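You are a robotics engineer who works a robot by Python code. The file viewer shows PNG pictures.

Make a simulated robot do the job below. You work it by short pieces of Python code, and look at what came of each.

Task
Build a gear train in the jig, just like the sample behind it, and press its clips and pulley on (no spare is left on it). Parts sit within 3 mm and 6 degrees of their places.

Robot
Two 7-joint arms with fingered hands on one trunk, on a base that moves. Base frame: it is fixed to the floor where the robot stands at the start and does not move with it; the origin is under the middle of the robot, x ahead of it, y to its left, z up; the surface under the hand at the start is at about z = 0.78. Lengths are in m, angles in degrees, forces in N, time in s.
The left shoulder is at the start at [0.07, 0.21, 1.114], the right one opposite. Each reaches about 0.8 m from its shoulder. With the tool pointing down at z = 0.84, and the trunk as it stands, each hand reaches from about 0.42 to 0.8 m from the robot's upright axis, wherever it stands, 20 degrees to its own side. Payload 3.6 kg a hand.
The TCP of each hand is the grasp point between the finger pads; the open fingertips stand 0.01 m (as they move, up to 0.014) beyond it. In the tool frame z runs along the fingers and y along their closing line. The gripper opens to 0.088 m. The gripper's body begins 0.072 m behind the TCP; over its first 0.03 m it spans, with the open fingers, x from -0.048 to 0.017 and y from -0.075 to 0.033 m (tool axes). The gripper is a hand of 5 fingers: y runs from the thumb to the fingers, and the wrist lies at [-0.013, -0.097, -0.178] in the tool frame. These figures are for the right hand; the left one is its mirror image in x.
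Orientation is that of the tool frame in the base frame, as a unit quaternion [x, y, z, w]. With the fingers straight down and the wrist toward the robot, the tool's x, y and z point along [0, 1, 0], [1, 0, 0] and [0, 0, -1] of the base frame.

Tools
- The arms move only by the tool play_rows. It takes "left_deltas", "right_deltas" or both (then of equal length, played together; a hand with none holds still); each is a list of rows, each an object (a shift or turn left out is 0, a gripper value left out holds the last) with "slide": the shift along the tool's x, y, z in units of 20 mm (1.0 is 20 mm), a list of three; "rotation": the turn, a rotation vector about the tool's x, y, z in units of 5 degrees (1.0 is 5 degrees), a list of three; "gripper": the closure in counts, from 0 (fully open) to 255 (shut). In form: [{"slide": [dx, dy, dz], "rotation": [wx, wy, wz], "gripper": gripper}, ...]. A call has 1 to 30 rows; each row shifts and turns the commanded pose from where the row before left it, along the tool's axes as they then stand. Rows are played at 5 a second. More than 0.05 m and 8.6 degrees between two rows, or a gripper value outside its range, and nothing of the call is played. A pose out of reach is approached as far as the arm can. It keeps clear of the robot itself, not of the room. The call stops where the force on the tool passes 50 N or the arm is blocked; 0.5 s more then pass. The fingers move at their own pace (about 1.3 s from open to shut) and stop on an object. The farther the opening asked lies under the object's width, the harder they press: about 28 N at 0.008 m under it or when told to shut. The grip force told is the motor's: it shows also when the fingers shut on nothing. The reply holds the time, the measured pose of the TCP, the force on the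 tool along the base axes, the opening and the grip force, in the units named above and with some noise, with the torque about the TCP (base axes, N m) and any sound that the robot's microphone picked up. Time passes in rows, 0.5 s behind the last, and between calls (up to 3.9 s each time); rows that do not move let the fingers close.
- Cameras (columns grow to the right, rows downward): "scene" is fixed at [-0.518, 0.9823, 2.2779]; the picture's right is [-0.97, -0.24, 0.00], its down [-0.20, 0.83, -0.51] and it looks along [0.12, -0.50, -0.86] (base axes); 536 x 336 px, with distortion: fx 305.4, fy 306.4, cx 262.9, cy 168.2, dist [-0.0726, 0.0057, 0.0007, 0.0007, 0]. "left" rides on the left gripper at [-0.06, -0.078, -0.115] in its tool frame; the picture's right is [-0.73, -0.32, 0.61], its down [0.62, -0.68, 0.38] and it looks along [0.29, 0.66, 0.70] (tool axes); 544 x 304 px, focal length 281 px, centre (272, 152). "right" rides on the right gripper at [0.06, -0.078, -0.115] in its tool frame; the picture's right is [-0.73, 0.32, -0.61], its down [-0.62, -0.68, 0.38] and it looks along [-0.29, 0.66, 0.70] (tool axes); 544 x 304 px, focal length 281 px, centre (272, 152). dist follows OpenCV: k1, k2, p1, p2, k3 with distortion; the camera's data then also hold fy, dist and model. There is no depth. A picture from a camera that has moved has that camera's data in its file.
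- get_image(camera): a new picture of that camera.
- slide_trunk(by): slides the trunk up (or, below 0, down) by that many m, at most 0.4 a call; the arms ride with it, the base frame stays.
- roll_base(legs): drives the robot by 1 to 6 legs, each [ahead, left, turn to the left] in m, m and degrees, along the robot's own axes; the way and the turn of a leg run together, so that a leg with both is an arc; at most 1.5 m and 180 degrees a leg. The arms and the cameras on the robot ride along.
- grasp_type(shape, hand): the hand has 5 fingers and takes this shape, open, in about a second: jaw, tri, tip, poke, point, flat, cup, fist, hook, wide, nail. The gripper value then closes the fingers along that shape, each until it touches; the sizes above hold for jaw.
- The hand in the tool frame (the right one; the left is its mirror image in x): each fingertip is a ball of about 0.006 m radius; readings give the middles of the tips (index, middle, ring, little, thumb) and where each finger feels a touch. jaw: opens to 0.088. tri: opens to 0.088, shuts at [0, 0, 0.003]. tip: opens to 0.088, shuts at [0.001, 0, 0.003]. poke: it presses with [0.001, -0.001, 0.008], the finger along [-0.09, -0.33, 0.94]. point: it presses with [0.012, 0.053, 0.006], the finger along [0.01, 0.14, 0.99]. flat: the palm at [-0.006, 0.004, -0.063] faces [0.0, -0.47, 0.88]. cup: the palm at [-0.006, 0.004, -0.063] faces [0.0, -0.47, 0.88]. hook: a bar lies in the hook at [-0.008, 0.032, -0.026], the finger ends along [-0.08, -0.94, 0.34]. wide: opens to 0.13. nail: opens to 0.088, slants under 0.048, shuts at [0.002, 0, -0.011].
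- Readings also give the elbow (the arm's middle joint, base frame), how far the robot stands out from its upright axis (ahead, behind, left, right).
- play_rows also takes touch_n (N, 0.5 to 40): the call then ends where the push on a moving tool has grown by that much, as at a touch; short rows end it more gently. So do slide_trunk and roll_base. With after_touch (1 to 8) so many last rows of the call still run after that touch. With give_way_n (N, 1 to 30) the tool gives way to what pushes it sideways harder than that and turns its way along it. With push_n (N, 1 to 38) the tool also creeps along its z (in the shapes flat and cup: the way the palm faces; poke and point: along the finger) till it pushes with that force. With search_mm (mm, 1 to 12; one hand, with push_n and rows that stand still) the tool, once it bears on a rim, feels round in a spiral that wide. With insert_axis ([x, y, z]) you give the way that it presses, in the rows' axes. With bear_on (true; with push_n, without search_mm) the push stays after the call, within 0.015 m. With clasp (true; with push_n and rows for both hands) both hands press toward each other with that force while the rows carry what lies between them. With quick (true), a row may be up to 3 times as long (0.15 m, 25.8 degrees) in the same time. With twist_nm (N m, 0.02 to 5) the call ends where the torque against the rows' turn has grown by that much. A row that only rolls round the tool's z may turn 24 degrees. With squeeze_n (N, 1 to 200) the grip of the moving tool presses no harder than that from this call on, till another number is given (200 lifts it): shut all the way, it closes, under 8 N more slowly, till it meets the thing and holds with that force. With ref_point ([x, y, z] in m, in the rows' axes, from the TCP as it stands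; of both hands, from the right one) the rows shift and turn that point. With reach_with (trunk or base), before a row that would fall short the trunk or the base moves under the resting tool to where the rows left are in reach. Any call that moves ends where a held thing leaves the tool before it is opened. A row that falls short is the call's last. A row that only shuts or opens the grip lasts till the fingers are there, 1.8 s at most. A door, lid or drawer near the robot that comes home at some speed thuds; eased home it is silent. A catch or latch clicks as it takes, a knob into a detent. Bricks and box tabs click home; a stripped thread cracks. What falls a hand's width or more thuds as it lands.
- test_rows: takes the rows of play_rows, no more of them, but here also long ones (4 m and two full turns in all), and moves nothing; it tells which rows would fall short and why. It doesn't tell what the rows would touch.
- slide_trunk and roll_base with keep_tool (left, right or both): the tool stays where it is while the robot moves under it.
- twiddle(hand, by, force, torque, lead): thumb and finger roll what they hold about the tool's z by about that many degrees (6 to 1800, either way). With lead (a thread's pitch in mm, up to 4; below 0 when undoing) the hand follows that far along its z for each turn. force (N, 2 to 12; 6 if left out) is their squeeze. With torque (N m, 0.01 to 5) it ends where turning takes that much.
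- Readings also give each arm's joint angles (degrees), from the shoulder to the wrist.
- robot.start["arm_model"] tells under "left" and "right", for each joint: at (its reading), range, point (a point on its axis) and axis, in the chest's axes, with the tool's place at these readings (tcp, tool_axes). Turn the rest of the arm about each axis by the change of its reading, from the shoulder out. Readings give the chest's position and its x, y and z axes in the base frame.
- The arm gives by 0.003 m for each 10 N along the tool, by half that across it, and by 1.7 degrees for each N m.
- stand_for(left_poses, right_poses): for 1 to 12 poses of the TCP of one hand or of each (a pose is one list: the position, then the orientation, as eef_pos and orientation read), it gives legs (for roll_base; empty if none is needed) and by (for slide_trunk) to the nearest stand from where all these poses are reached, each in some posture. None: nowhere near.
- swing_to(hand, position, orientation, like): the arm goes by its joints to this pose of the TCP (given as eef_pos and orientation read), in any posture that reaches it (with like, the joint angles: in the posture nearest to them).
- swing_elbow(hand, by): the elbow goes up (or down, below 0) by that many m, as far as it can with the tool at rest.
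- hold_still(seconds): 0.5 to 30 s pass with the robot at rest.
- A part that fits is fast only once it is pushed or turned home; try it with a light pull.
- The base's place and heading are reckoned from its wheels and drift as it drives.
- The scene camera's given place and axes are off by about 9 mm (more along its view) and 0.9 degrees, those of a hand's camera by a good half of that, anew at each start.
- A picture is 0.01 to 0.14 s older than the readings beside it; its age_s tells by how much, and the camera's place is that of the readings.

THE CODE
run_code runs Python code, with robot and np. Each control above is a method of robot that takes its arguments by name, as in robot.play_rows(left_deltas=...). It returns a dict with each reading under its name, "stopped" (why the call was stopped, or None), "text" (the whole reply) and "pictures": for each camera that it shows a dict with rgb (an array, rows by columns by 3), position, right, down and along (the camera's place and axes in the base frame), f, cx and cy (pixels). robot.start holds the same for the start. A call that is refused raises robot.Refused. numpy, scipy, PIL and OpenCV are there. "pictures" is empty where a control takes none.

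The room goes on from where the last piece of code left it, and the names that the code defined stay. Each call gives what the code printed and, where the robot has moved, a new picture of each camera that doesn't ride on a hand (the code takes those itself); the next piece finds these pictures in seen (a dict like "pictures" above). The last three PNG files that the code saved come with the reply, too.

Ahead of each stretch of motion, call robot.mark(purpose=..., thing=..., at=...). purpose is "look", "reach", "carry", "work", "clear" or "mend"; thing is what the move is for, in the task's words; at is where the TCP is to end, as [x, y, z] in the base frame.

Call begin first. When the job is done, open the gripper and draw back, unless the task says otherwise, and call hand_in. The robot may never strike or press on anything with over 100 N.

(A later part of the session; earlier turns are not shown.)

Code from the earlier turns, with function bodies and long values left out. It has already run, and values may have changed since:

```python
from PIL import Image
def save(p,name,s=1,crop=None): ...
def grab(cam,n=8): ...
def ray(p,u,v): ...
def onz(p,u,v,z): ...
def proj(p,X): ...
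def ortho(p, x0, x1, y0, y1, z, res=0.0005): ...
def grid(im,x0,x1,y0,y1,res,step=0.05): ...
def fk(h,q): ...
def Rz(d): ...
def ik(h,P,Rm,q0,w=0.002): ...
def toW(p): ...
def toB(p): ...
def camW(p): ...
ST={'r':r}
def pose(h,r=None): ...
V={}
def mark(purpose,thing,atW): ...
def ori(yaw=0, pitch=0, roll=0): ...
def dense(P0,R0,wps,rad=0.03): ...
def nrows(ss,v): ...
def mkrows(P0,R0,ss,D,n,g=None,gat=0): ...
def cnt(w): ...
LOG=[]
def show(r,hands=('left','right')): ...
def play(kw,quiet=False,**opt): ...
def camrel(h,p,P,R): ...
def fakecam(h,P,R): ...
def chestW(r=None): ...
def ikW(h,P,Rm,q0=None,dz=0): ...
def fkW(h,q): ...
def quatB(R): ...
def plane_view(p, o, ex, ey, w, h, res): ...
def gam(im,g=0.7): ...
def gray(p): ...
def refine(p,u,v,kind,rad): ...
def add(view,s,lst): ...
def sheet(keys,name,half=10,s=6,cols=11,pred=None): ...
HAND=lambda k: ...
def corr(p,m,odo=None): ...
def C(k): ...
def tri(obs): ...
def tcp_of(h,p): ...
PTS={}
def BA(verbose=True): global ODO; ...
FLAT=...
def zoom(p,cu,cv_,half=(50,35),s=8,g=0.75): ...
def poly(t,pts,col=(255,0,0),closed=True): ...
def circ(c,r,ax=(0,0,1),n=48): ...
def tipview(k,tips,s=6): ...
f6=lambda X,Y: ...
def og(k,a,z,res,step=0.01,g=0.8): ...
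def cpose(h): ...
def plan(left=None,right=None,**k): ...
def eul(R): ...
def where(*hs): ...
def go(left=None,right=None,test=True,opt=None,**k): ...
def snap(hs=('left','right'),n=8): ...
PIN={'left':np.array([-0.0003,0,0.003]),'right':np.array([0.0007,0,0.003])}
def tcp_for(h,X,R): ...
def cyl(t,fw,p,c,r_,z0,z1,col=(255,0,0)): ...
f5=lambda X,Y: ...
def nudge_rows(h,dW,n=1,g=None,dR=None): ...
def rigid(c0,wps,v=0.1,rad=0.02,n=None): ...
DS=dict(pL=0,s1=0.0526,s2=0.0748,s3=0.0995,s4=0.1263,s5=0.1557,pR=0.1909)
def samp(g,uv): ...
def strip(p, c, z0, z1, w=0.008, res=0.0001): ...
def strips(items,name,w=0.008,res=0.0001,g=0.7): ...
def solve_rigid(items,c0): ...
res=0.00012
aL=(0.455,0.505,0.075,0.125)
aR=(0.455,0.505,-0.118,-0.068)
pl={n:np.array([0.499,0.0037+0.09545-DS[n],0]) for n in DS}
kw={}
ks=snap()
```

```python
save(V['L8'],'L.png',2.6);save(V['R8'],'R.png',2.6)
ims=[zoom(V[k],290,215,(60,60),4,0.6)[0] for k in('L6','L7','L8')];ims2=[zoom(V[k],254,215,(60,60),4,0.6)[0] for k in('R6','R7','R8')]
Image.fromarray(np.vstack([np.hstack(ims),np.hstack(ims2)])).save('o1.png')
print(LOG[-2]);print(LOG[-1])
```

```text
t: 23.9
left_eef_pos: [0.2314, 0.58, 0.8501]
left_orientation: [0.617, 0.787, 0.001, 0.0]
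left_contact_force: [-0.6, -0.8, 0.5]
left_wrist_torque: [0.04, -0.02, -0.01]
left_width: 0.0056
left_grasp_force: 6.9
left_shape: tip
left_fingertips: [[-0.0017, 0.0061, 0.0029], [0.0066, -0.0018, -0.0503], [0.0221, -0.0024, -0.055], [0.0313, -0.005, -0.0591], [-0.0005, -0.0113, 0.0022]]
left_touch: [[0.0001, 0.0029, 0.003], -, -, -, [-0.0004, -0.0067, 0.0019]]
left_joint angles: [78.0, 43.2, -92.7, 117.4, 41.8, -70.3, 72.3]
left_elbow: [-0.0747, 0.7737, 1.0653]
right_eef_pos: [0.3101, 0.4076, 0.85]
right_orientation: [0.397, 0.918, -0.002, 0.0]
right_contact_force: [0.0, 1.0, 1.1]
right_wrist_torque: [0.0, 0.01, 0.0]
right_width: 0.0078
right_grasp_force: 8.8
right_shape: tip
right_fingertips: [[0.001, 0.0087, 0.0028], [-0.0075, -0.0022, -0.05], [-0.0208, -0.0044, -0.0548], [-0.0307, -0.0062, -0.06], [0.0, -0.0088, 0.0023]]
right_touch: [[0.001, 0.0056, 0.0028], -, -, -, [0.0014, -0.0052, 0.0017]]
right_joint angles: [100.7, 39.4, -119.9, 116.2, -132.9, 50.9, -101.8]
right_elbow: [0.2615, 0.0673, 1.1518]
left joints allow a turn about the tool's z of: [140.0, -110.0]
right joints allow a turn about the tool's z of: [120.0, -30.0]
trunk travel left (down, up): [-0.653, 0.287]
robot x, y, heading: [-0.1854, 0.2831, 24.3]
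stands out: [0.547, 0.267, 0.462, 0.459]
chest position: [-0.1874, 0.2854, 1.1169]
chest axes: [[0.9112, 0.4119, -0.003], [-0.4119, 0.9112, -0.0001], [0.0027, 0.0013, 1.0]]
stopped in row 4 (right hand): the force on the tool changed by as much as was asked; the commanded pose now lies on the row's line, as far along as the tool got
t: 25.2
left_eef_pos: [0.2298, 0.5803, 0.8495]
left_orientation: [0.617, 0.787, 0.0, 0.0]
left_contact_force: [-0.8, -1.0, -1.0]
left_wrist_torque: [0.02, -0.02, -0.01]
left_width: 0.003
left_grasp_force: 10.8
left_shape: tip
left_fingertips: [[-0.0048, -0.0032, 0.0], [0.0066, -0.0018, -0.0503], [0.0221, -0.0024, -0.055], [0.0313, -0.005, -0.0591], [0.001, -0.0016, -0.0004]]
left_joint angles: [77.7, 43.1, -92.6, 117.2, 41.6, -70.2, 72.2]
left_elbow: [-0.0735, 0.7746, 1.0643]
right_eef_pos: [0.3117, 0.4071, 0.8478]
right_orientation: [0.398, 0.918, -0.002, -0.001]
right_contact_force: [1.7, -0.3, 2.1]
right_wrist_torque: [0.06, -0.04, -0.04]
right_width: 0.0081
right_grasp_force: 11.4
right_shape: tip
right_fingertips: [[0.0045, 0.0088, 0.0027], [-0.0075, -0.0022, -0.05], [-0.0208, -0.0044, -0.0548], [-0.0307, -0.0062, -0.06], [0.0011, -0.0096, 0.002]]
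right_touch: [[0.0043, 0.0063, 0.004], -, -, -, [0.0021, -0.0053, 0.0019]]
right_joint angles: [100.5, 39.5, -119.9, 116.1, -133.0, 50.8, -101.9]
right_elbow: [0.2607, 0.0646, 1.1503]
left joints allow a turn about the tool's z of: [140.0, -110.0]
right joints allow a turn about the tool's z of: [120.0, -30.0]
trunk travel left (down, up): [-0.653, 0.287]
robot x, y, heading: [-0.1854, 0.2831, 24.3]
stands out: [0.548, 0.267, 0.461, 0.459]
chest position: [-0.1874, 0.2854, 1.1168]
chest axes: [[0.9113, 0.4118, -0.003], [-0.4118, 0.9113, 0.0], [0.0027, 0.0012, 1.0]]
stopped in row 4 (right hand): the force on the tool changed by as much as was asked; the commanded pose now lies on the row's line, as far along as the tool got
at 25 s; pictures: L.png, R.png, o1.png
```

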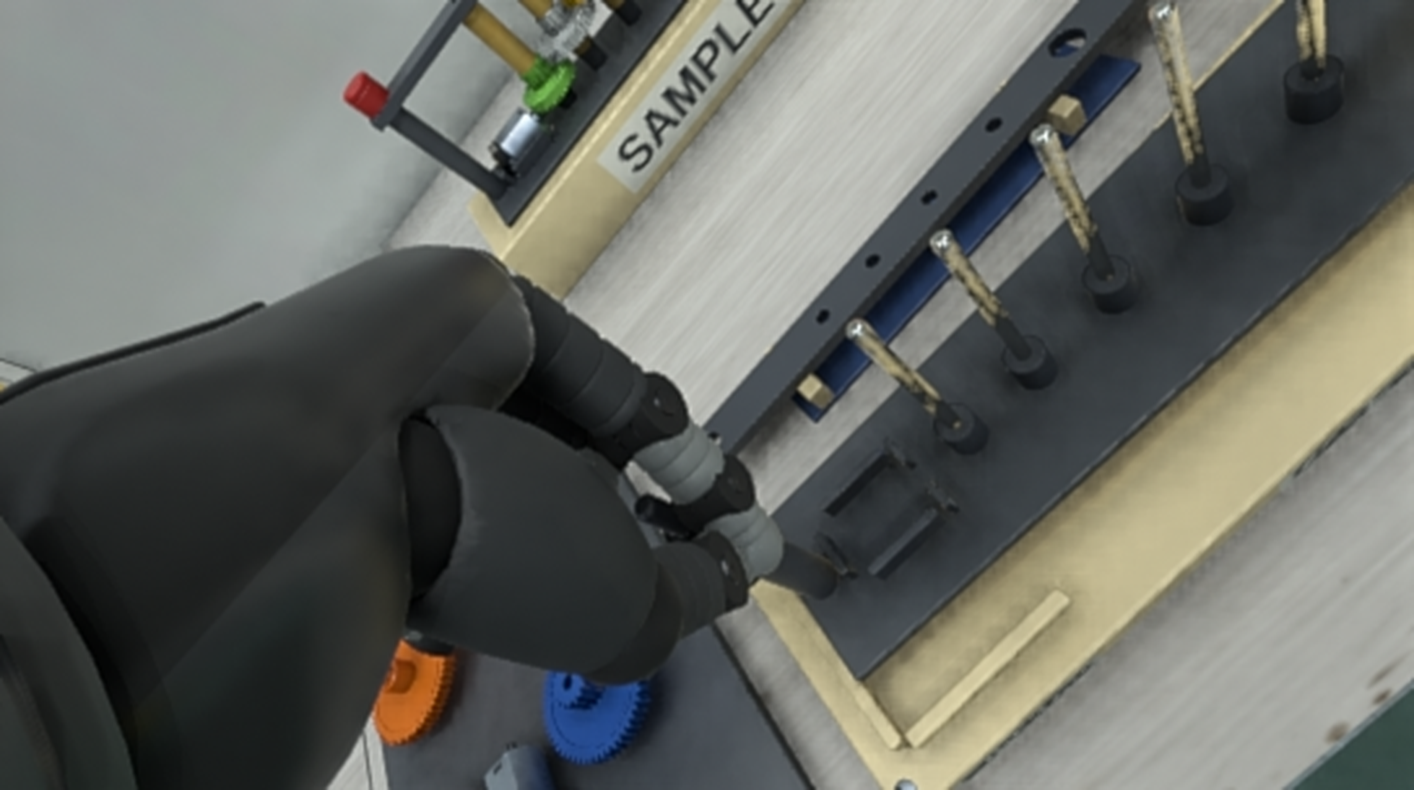

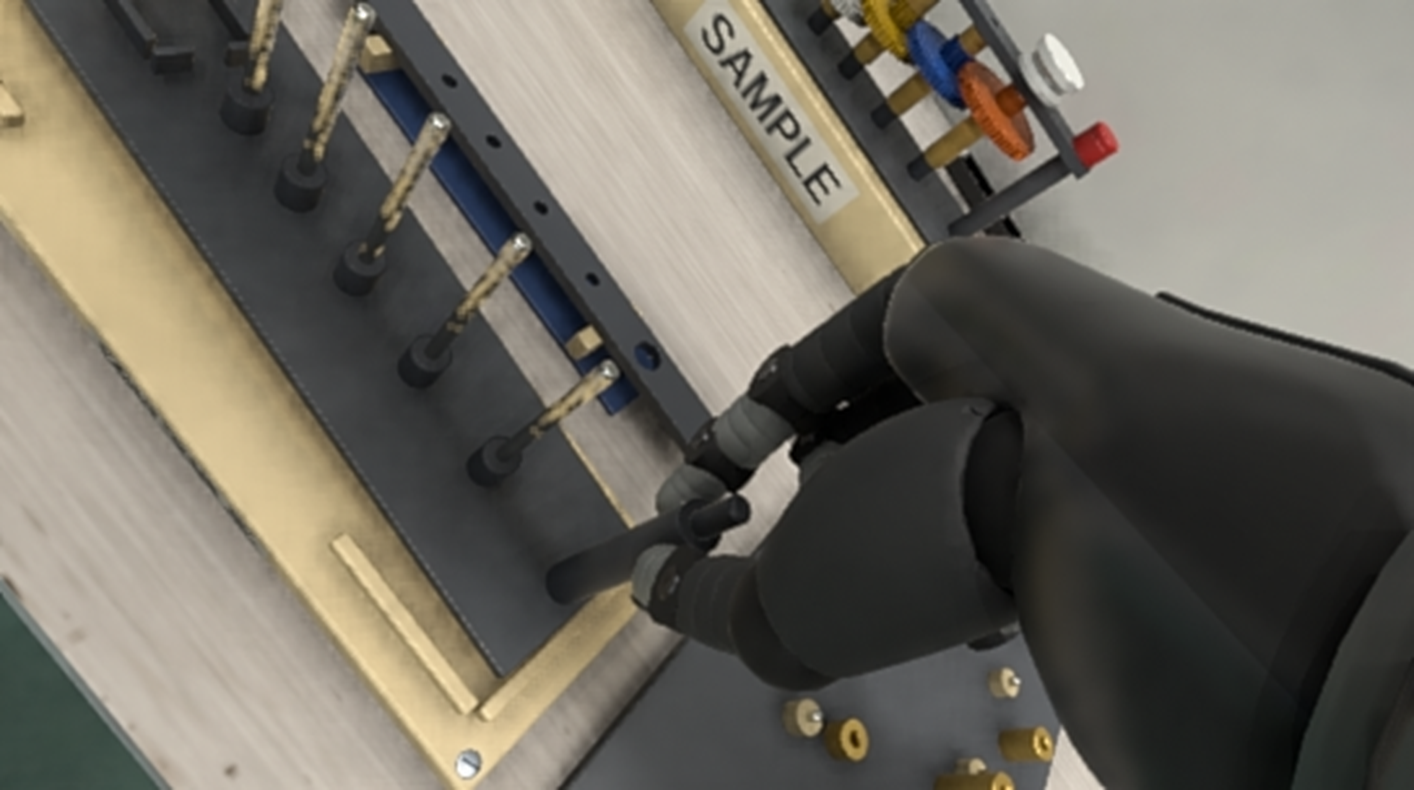

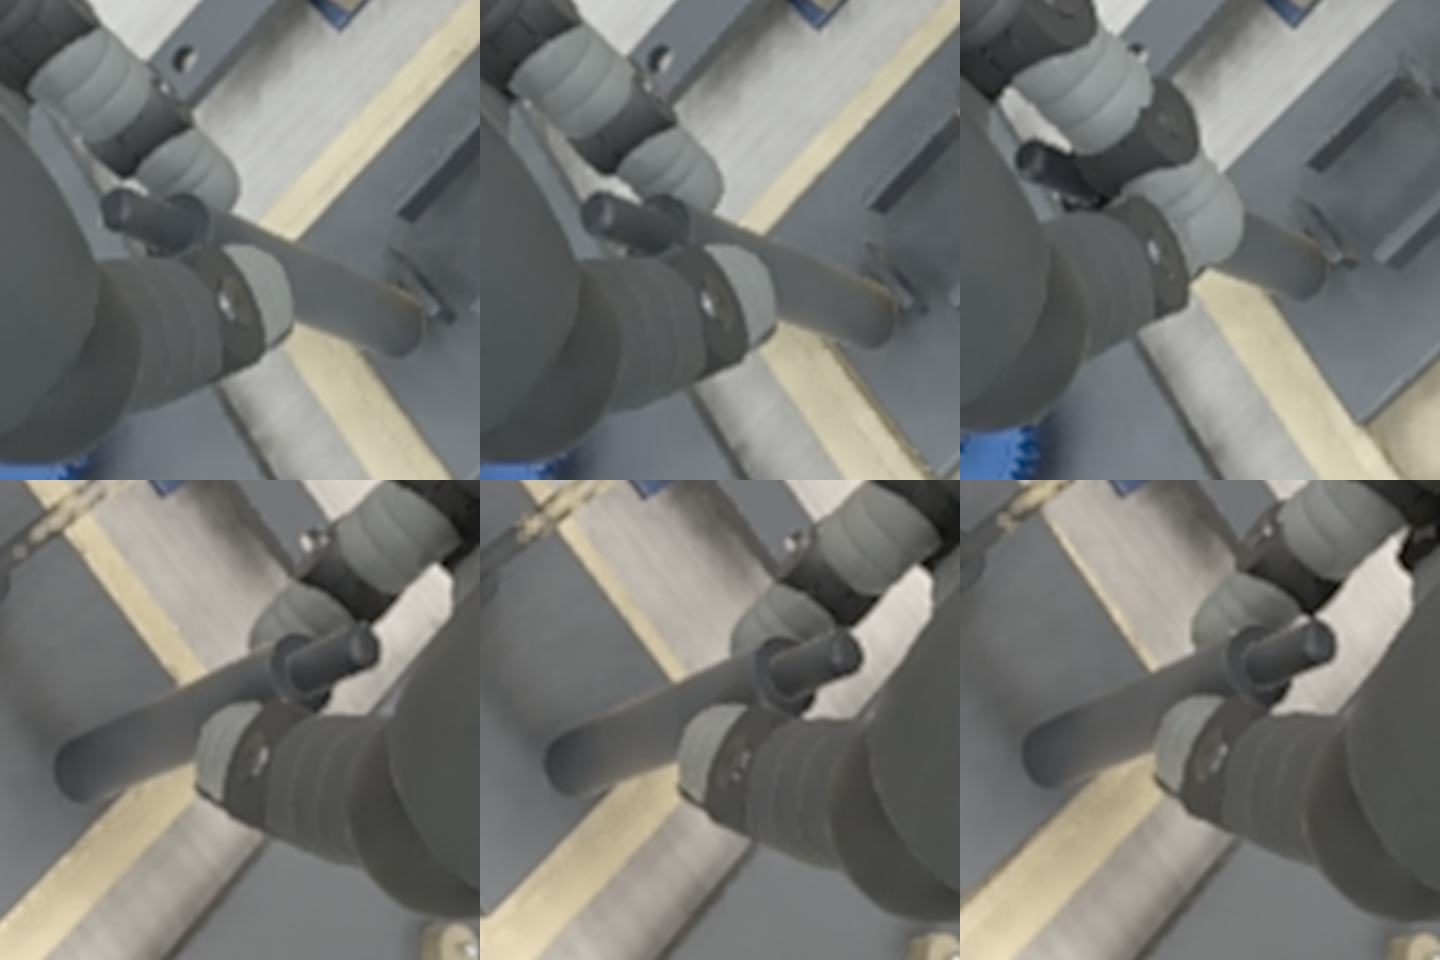

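```python
def px(X,Y,s=2.6): return ((X+.5)/s-.5,(Y+.5)/s-.5)
def tri2(obs):
    X=tri([(C(k),uv) for k,uv in obs]);return X,[np.round(proj(C(k),X)-uv,1).tolist() for k,uv in obs]
print('s2',tri2([('L8',px(942,241)),('R8',px(363,14))]))
print('s3',tri2([('L8',px(1044,135)),('R8',px(438,123))]))
print('s4',tri2([('L8',px(1161,12)),('R8',px(520,244))]))
A,fa,ba=zoom(V['L8'],*px(1050,600),(25,25),10,0.9);B,fb,bb=zoom(V['R8'],20,42,(25,25),10,0.9);Cc,fc_,bc=zoom(V['R8'],*px(470,720),(25,25),10,0.9)
A2,fa2,ba2=zoom(V['L8'],*px(900,730),(25,25),10,0.9);B2,fb2,bb2=zoom(V['R8'],*px(350,550),(25,25),10,0.9);C2=zoom(V['L2'],*px(1350,430),(25,25),10,0.9)[0]
Image.fromarray(np.vstack([np.hstack([A,B,Cc]),np.hstack([A2,B2,C2])])).save('o1.png')
```

```text
s2 (array([0.5064, 0.025 , 0.8572]), [[0.5, 0.5], [0.6, -0.3]])
s3 (array([0.505 , 0.0005, 0.8575]), [[0.5, 0.4], [0.5, -0.3]])
s4 (array([ 0.5045, -0.0264,  0.8568]), [[0.8, 0.6], [0.7, -0.5]])
at 25 s; pictures: o1.png
```

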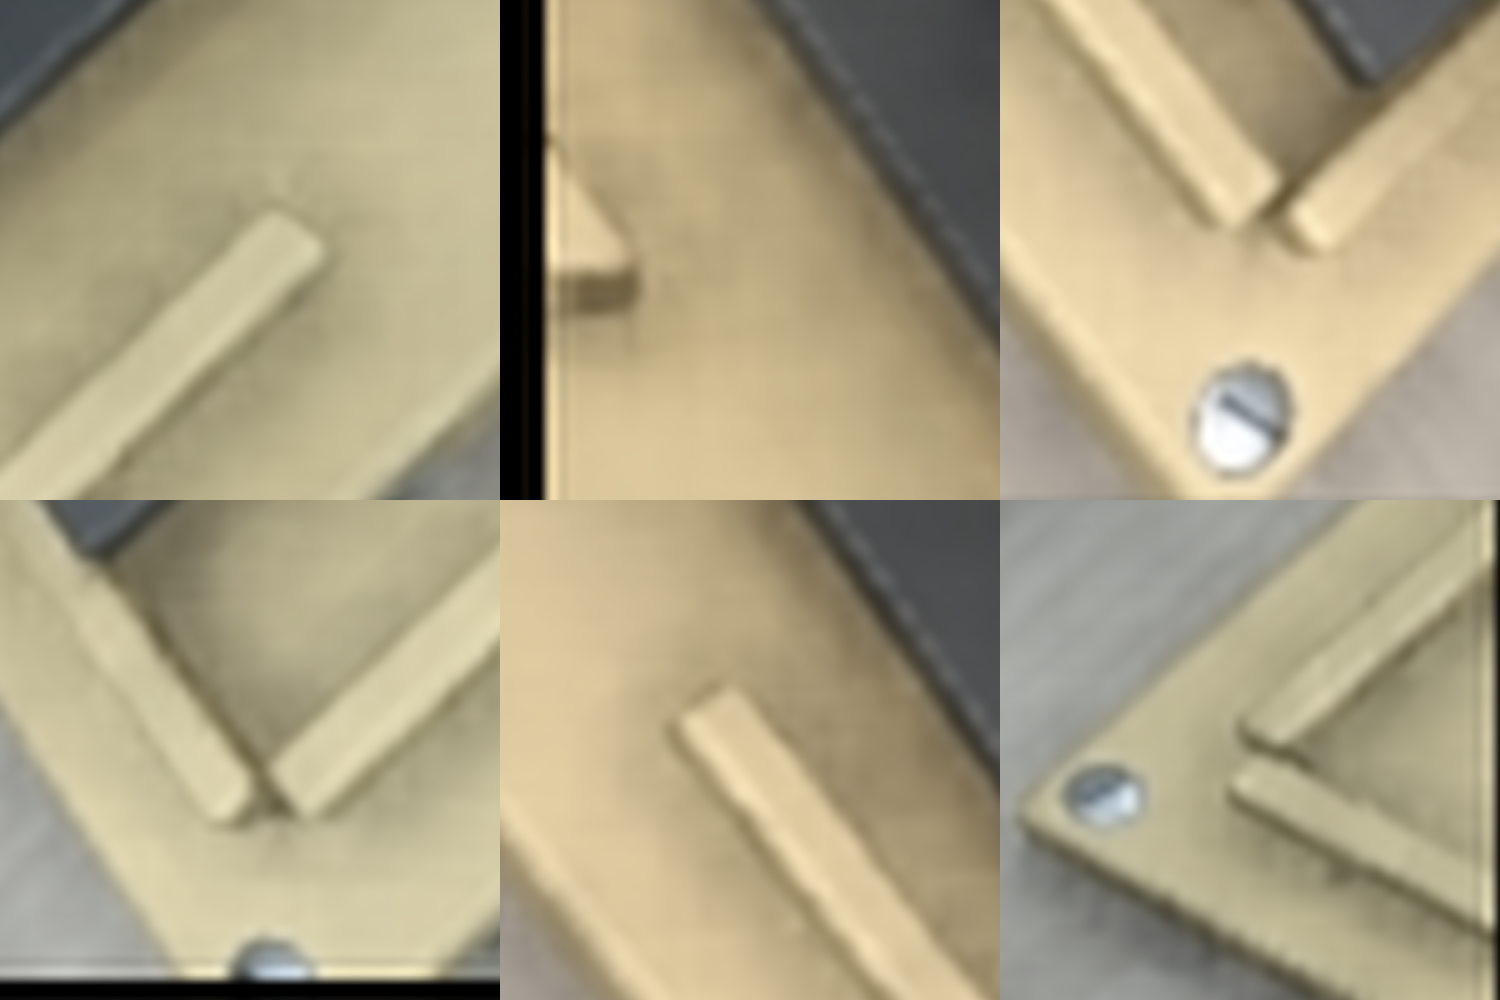

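```python
X,e=tri2([('L8',ba((277,208))),('R8',bb((137,264)))]);print('wall top inner corner',X,e)
zw=X[2]
print('wall foot',[ (z,np.round(fb(proj(C('R8'),[X[0],X[1],z])),0)) for z in(zw-0.003,zw-0.004,zw-0.005)])
for z in(0.789,0.792,0.794):
    print(z,'L near wall inner end',onz(C('L8'),*ba2((268,268)),z),'L side wall inner end',onz(C('L8'),*ba2((253,283)),z),'R near inner',onz(C('R8'),*bc((281,186)),z),'R side inner',onz(C('R8'),*bc((288,211)),z),'R near inner other end',onz(C('R8'),*bb2((232,184)),z))
print('bench edge/others', tri2([('L8',px(822,316)),('R8',px(449,80))]),tri2([('L8',px(993,124)),('R8',px(592,279))]))
```

```text
wall top inner corner [0.4707 0.06   0.7929] [[0.4, 0.4], [0.7, -0.2]]
wall foot [(np.float64(0.7899465619686767), array([145., 298.])), (np.float64(0.7889465619686767), array([146., 309.])), (np.float64(0.7879465619686767), array([147., 321.]))]
0.789 L near wall inner end [0.4725 0.1088 0.789 ] L side wall inner end [0.4725 0.1102 0.789 ] R near inner [ 0.4707 -0.0987  0.789 ] R side inner [ 0.4701 -0.1001  0.789 ] R near inner other end [ 0.4708 -0.0497  0.789 ]
0.792 L near wall inner end [0.4715 0.1079 0.792 ] L side wall inner end [0.4715 0.1092 0.792 ] R near inner [ 0.4696 -0.0981  0.792 ] R side inner [ 0.4691 -0.0994  0.792 ] R near inner other end [ 0.4697 -0.0499  0.792 ]
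0.794 L near wall inner end [0.4709 0.1072 0.794 ] L side wall inner end [0.4709 0.1085 0.794 ] R near inner [ 0.469  -0.0976  0.794 ] R side inner [ 0.4684 -0.099   0.794 ] R near inner other end [ 0.4691 -0.05    0.794 ]
bench edge/others (array([0.5719, 0.0475, 0.7984]), [[0.3, 0.3], [0.4, -0.2]]) (array([ 0.572 , -0.0262,  0.7977]), [[0.5, 0.4], [0.5, -0.3]])
at 25 s; pictures: none, as the robot has not moved
```

```python
P,R=cpose('left');pin=P+R@PIN['left']
pLn=np.array([0.5098,0.0998,0.8445])
tgt=tcp_for('left',pLn,R);print(tgt-P)
rows=nudge_rows('left',[0,-0.006,0],1)+[{'gripper':cnt(0.03)}]+nudge_rows('left',tgt-P+[0,0.006,0],3)
mark('mend','base plate',tgt)
r=play({'left_deltas':rows,'right_deltas':[{} for _ in rows]},squeeze_n=7);where()
print(r['left_fingertips'],r['right_fingertips'],r.get('right_touch'))
ks=snap()
ims=[zoom(V[k],272,215,(75,75),5,0.6)[0] for k in ks];Image.fromarray(np.hstack(ims)).save('o1.png')
pl2={n:pLn-DS[n]*np.array([0.043,1,0]) for n in DS}
strips([(ks[0],pl2[n],0.785,0.875) for n in('pL','s1','s2','s3')]+[(ks[1],pl2[n],0.785,0.875) for n in('s2','s3','s4','s5','pR')],'o2.png')
```

```text
[ 0.007   0.0024 -0.0009]
left P [0.5034 0.0947 0.8504] yaw/roll/pitch [-10.7  -0.    0.2] F [-1.5  0.1 -0.2] w 0.0248 gf 0.1 q [ 78.  42. -92. 117.  42. -71.  72.]
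right P [ 0.5031 -0.0945  0.849 ] yaw/roll/pitch [18.7 -0.  -0.1] F [ 0.4 -0.2  1.8] w 0.0 gf 4.0 q [ 100.   40. -120.  116. -133.   51. -102.]
t 26.1 stopped stopped in row 2 (right hand): the held thing left the tool; the commanded pose is now the measured one ["left joints allow a turn about the tool's z of: [140.0, -110.0]", "right joints allow a turn about the tool's z of: [120.0, -30.0]", 'stopped in row 2 (right hand): the held thing left the tool; the commanded pose is now the measured one']
  rest left [0.5012 0.0946 0.8514] [-11.1   -0.08   0.06]
  rest right [ 0.5025 -0.0938  0.8498] [18.75 -0.09 -0.19]
[[-0.0003, 0.0208, 0.0027], [0.0075, -0.0034, -0.041], [0.0204, -0.0059, -0.0453], [0.0296, -0.0071, -0.052], [0.0, -0.0207, 0.0029]] [[0.0007, 0.0063, 0.0045], [-0.0071, -0.0028, -0.04], [-0.021, -0.0066, -0.0464], [-0.03, -0.0075, -0.0519], [-0.0012, -0.0058, 0.0031]] [None, [-0.0095, 0.0152, -0.0202], None, None, None]
views ['L9', 'R9']
at 26 s; pictures: scene, o1.png, o2.png
```

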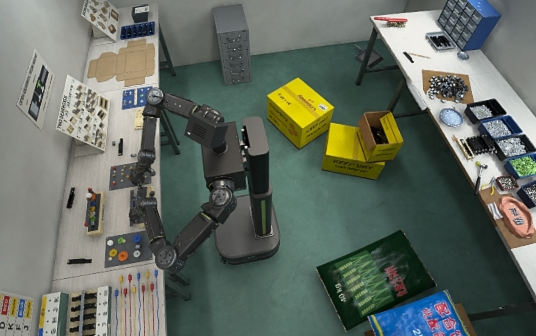

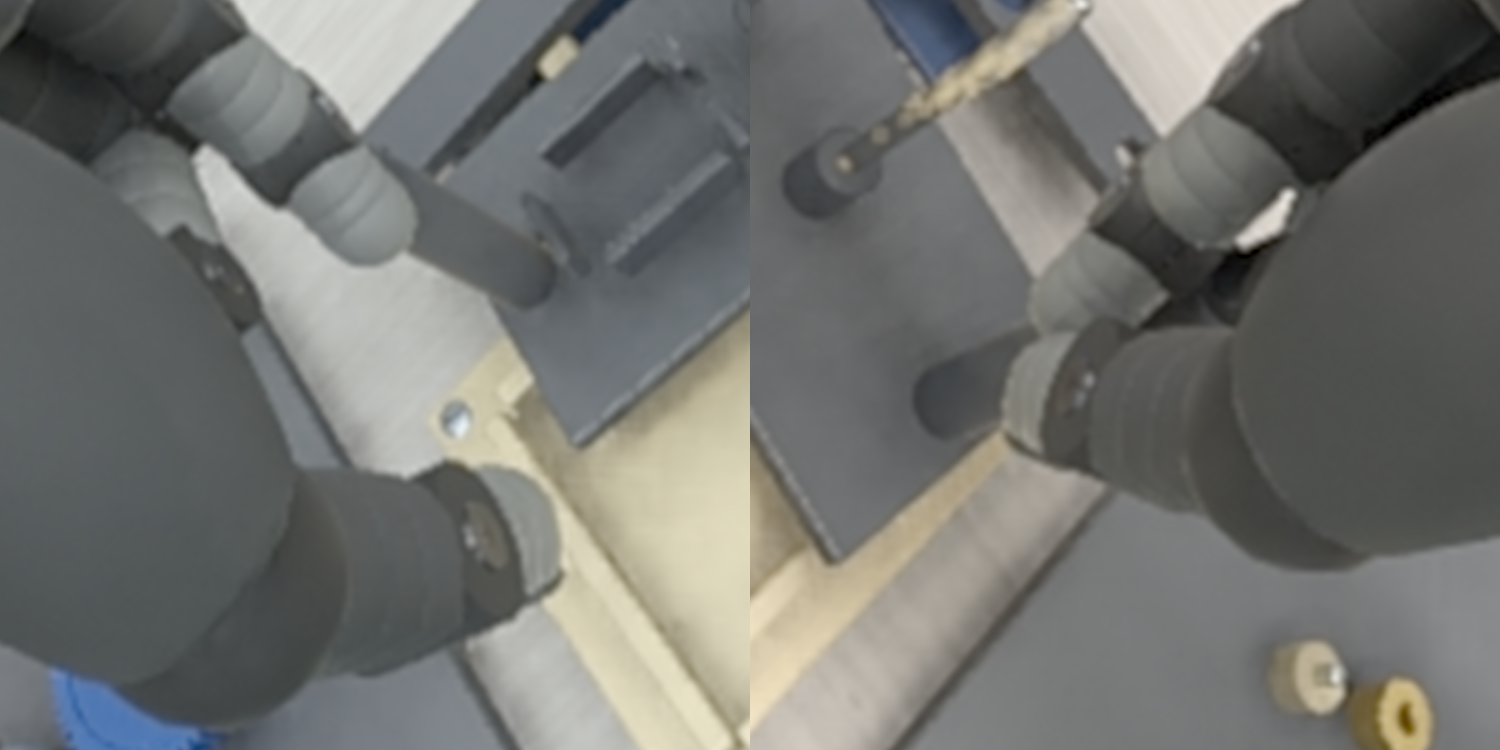

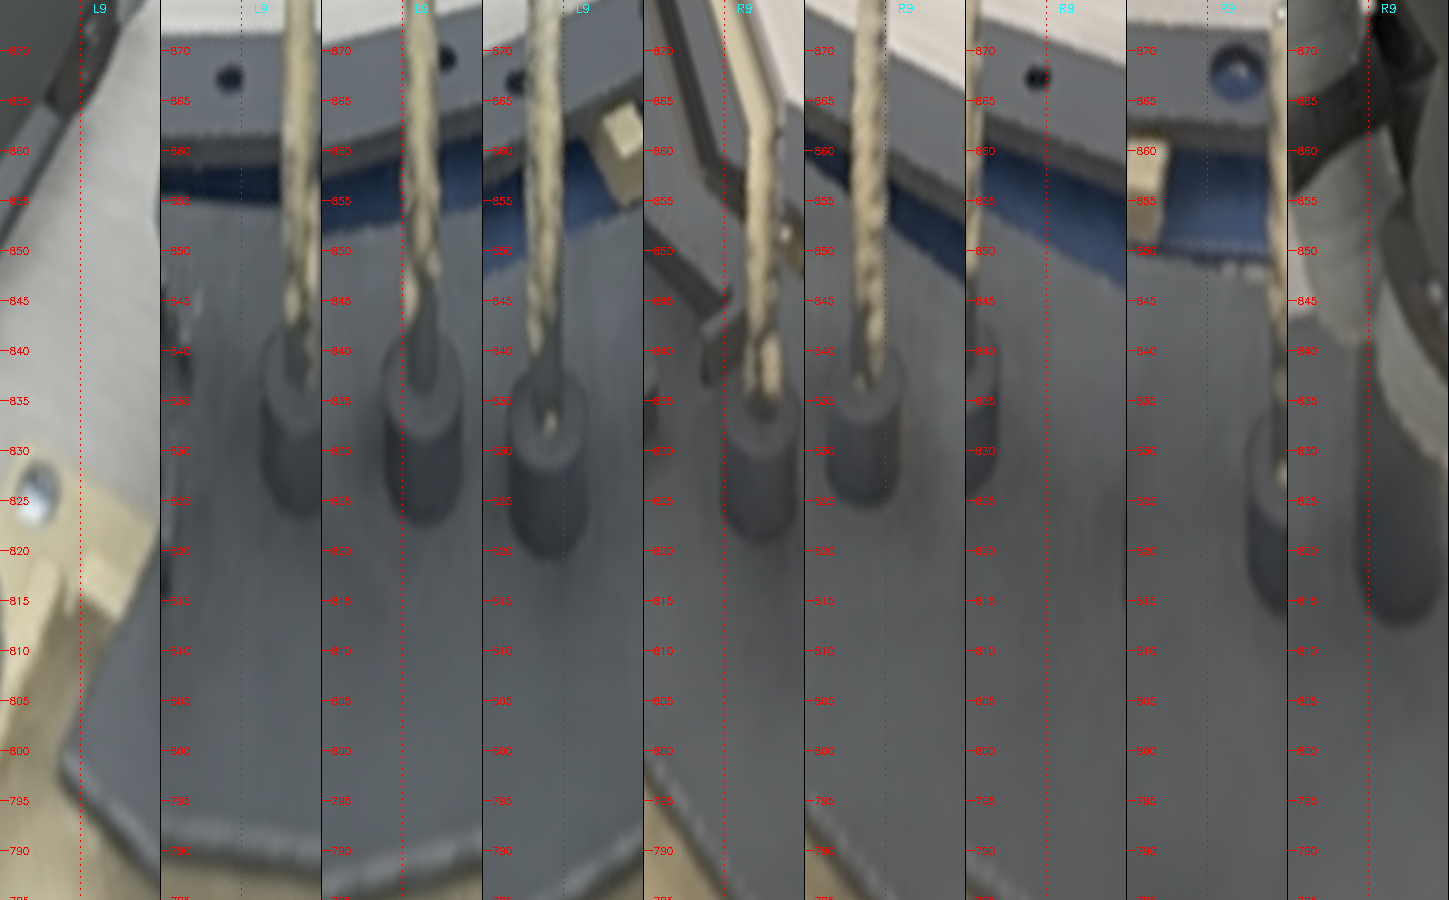

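```python
save(V['L9'],'L.png',2.6);save(V['R9'],'R.png',2.6)
a=(0.45,0.60,-0.125,0.135)
Image.fromarray(np.vstack([og('L9',a,0.796,0.0002*1.5,0.02),og('R9',a,0.796,0.0002*1.5,0.02)])).save('o1.png')
print(LOG[-1])
```

```text
t: 26.1
left_eef_pos: [0.2334, 0.578, 0.8504]
left_orientation: [0.617, 0.787, 0.001, 0.001]
left_contact_force: [-1.4, -0.5, -0.2]
left_wrist_torque: [0.0, -0.01, 0.01]
left_width: 0.0248
left_grasp_force: 0.1
left_shape: tip
left_fingertips: [[-0.0003, 0.0208, 0.0027], [0.0075, -0.0034, -0.041], [0.0204, -0.0059, -0.0453], [0.0296, -0.0071, -0.052], [0.0, -0.0207, 0.0029]]
left_joint angles: [77.7, 42.5, -92.4, 117.0, 41.6, -70.6, 72.4]
left_elbow: [-0.0735, 0.7737, 1.0613]
right_eef_pos: [0.3116, 0.4057, 0.849]
right_orientation: [0.397, 0.918, -0.001, 0.0]
right_contact_force: [0.4, 0.0, 1.8]
right_wrist_torque: [-0.01, -0.04, -0.04]
right_width: 0.0
right_grasp_force: 4.0
right_shape: tip
right_fingertips: [[0.0007, 0.0063, 0.0045], [-0.0071, -0.0028, -0.04], [-0.021, -0.0066, -0.0464], [-0.03, -0.0075, -0.0519], [-0.0012, -0.0058, 0.0031]]
right_touch: [-, [-0.0095, 0.0152, -0.0202], -, -, -]
right_joint angles: [100.5, 39.5, -119.9, 116.1, -133.0, 50.8, -101.9]
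right_elbow: [0.2607, 0.0646, 1.1503]
left joints allow a turn about the tool's z of: [140.0, -110.0]
right joints allow a turn about the tool's z of: [120.0, -30.0]
trunk travel left (down, up): [-0.653, 0.287]
robot x, y, heading: [-0.1854, 0.2831, 24.3]
stands out: [0.547, 0.267, 0.459, 0.459]
chest position: [-0.1878, 0.2854, 1.117]
chest axes: [[0.9112, 0.4119, -0.0027], [-0.4119, 0.9112, -0.0002], [0.0024, 0.0013, 1.0]]
stopped in row 2 (right hand): the held thing left the tool; the commanded pose is now the measured one
at 26 s; pictures: L.png, R.png, o1.png
```

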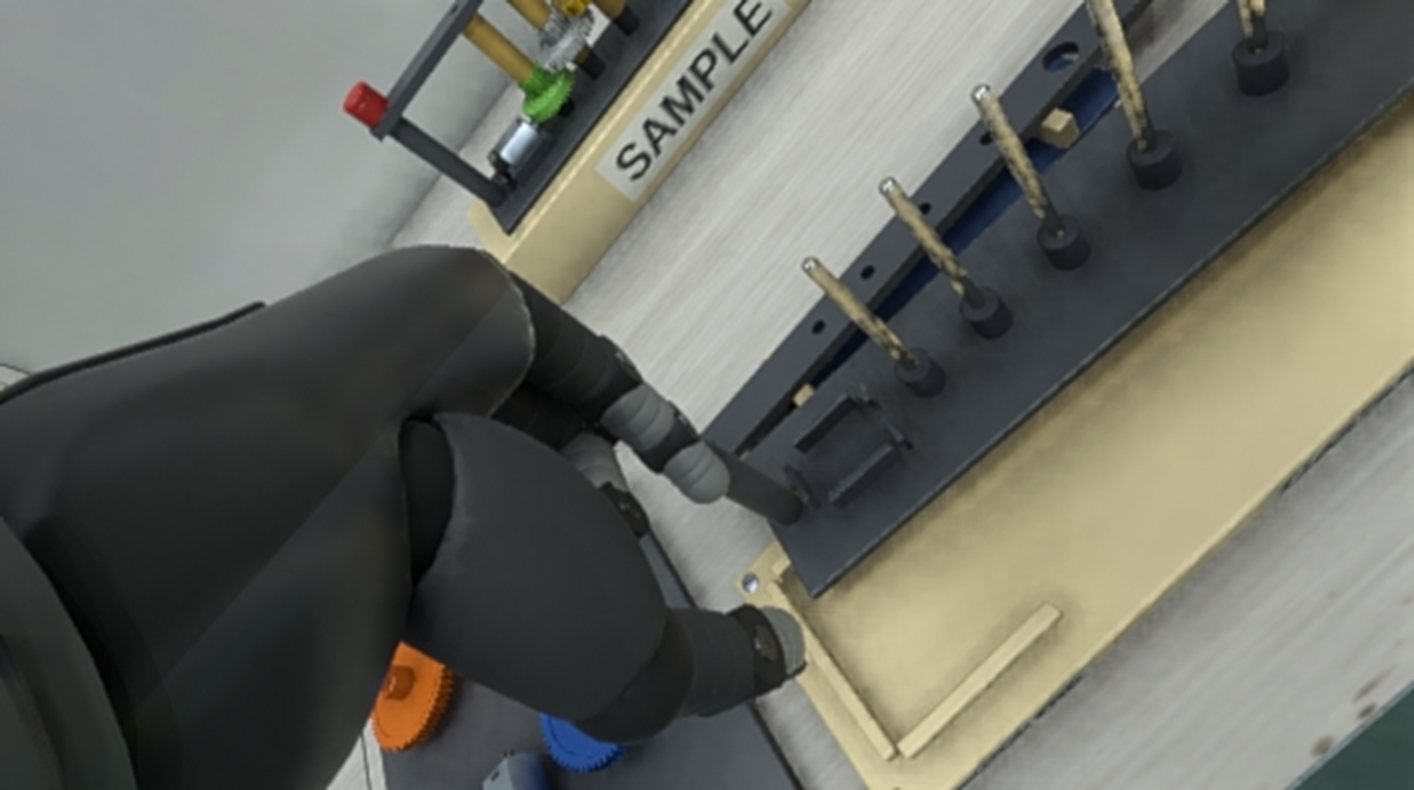

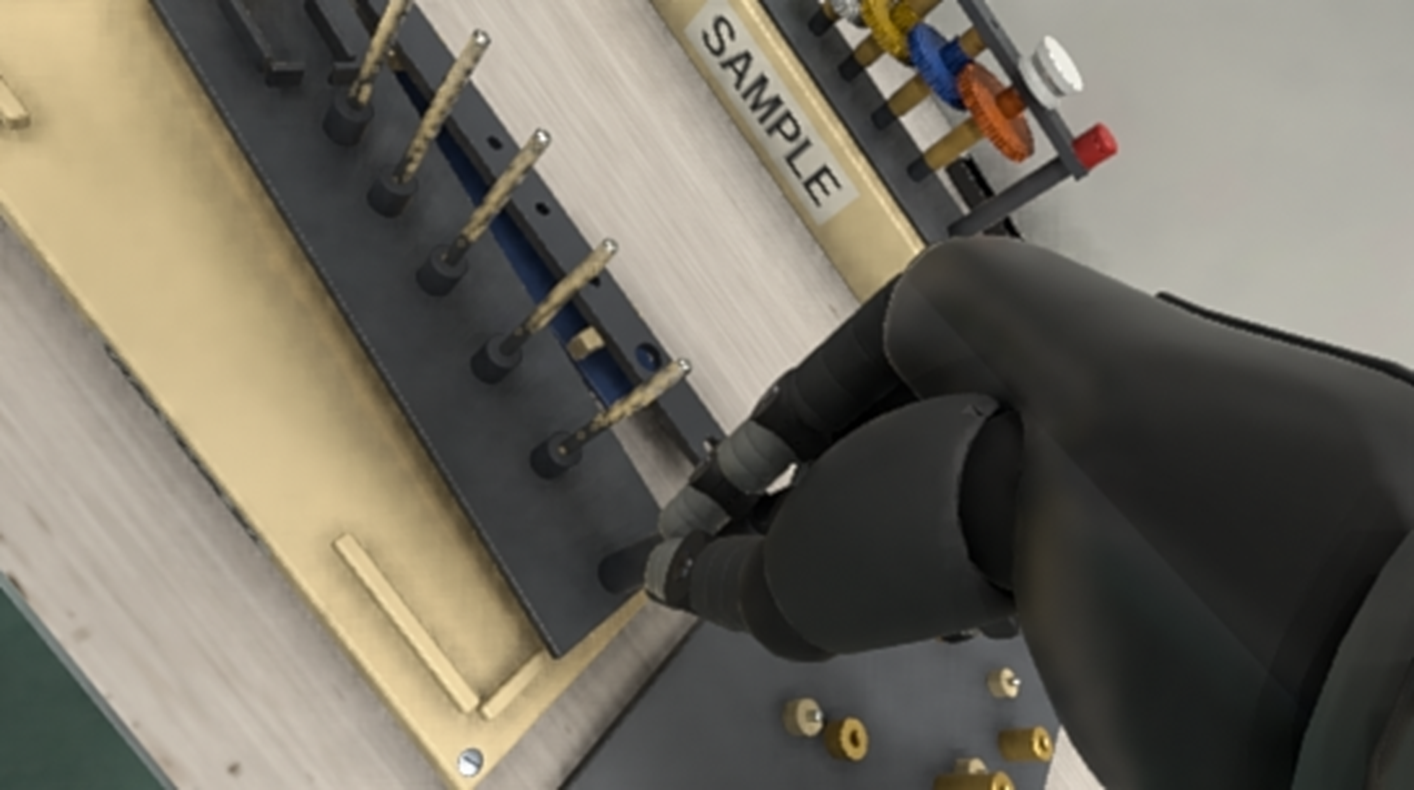

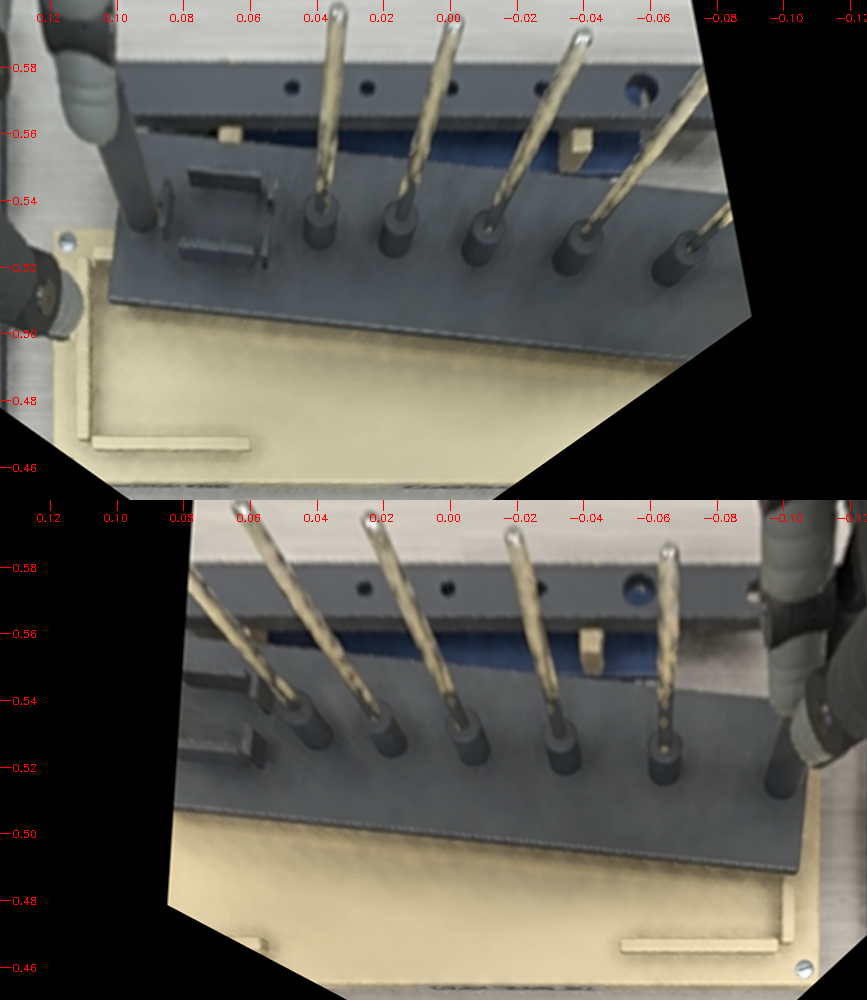

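```python
print('s2',tri2([('L9',px(888,186)),('R9',px(481,38))]));print('s3',tri2([('L9',px(981,93)),('R9',px(541,136))]))
PL,RLc=cpose('left');PR,RRc=cpose('right')
mark('mend','base plate',PR+[0.005,0,0.04])
r=go(left=[(PL+[-0.004,0,0.008],RLc),(PL+[-0.002,0,0.03],RLc),(np.array([0.515,0.095,0.892]),RLc)],right=[(PR+[-0.002,0.002,0.008],RRc),(PR+[-0.001,0.002,0.03],RRc),(np.array([0.508,-0.096,0.892]),RRc)],v=0.07,rad=0.008)
for h in('left','right'):
    r=robot.grasp_type(shape='tri',hand=h);ST['r']=r
print(r['left_fingertips'],r['right_fingertips']);where()
ks=snap();save(V[ks[0]],'L.png',2.6);save(V[ks[1]],'R.png',2.6)
```

```text
s2 (array([0.5285, 0.017 , 0.8574]), [[-0.1, -0.1], [-0.1, 0.1]])
s3 (array([ 0.5254, -0.0075,  0.8578]), [[-0.1, -0.1], [-0.1, 0.1]])
left P [0.5171 0.0953 0.8927] yaw/roll/pitch [-10.7   0.2   0. ] F [-0.9 -0.9  0.6] w 0.03 gf 0.0 q [ 85.  42. -93. 116.  49. -71.  70.]
right P [ 0.5082 -0.0942  0.8895] yaw/roll/pitch [18.7 -0.1 -0.2] F [0.6 0.2 0.8] w 0.0 gf 7.2 q [ 106.   41. -118.  117. -125.   52. -107.]
t 27.9 stopped None ["left joints allow a turn about the tool's z of: [130.0, -100.0]", "right joints allow a turn about the tool's z of: [110.0, -30.0]"]
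  rest left [0.5171 0.0952 0.8915] [-11.03  -0.09   0.07]
  rest right [ 0.5083 -0.0959  0.89  ] [18.67  0.03 -0.29]
[[-0.0068, 0.0486, 0.002], [0.0071, 0.0495, 0.0027], [0.0204, -0.0059, -0.0453], [0.0296, -0.0071, -0.052], [0.0003, -0.0499, 0.001]] [[0.0046, 0.0445, 0.0046], [-0.0069, 0.0438, 0.0043], [-0.0219, -0.0061, -0.0476], [-0.0312, -0.0059, -0.0535], [-0.001, -0.0479, 0.0017]]
  rest left [0.5169 0.0951 0.8912] [-11.04  -0.09   0.11]
  rest right [ 0.5084 -0.0958  0.8905] [18.65  0.03 -0.27]
views ['L10', 'R10']
at 30 s; pictures: scene, L.png, R.png
```

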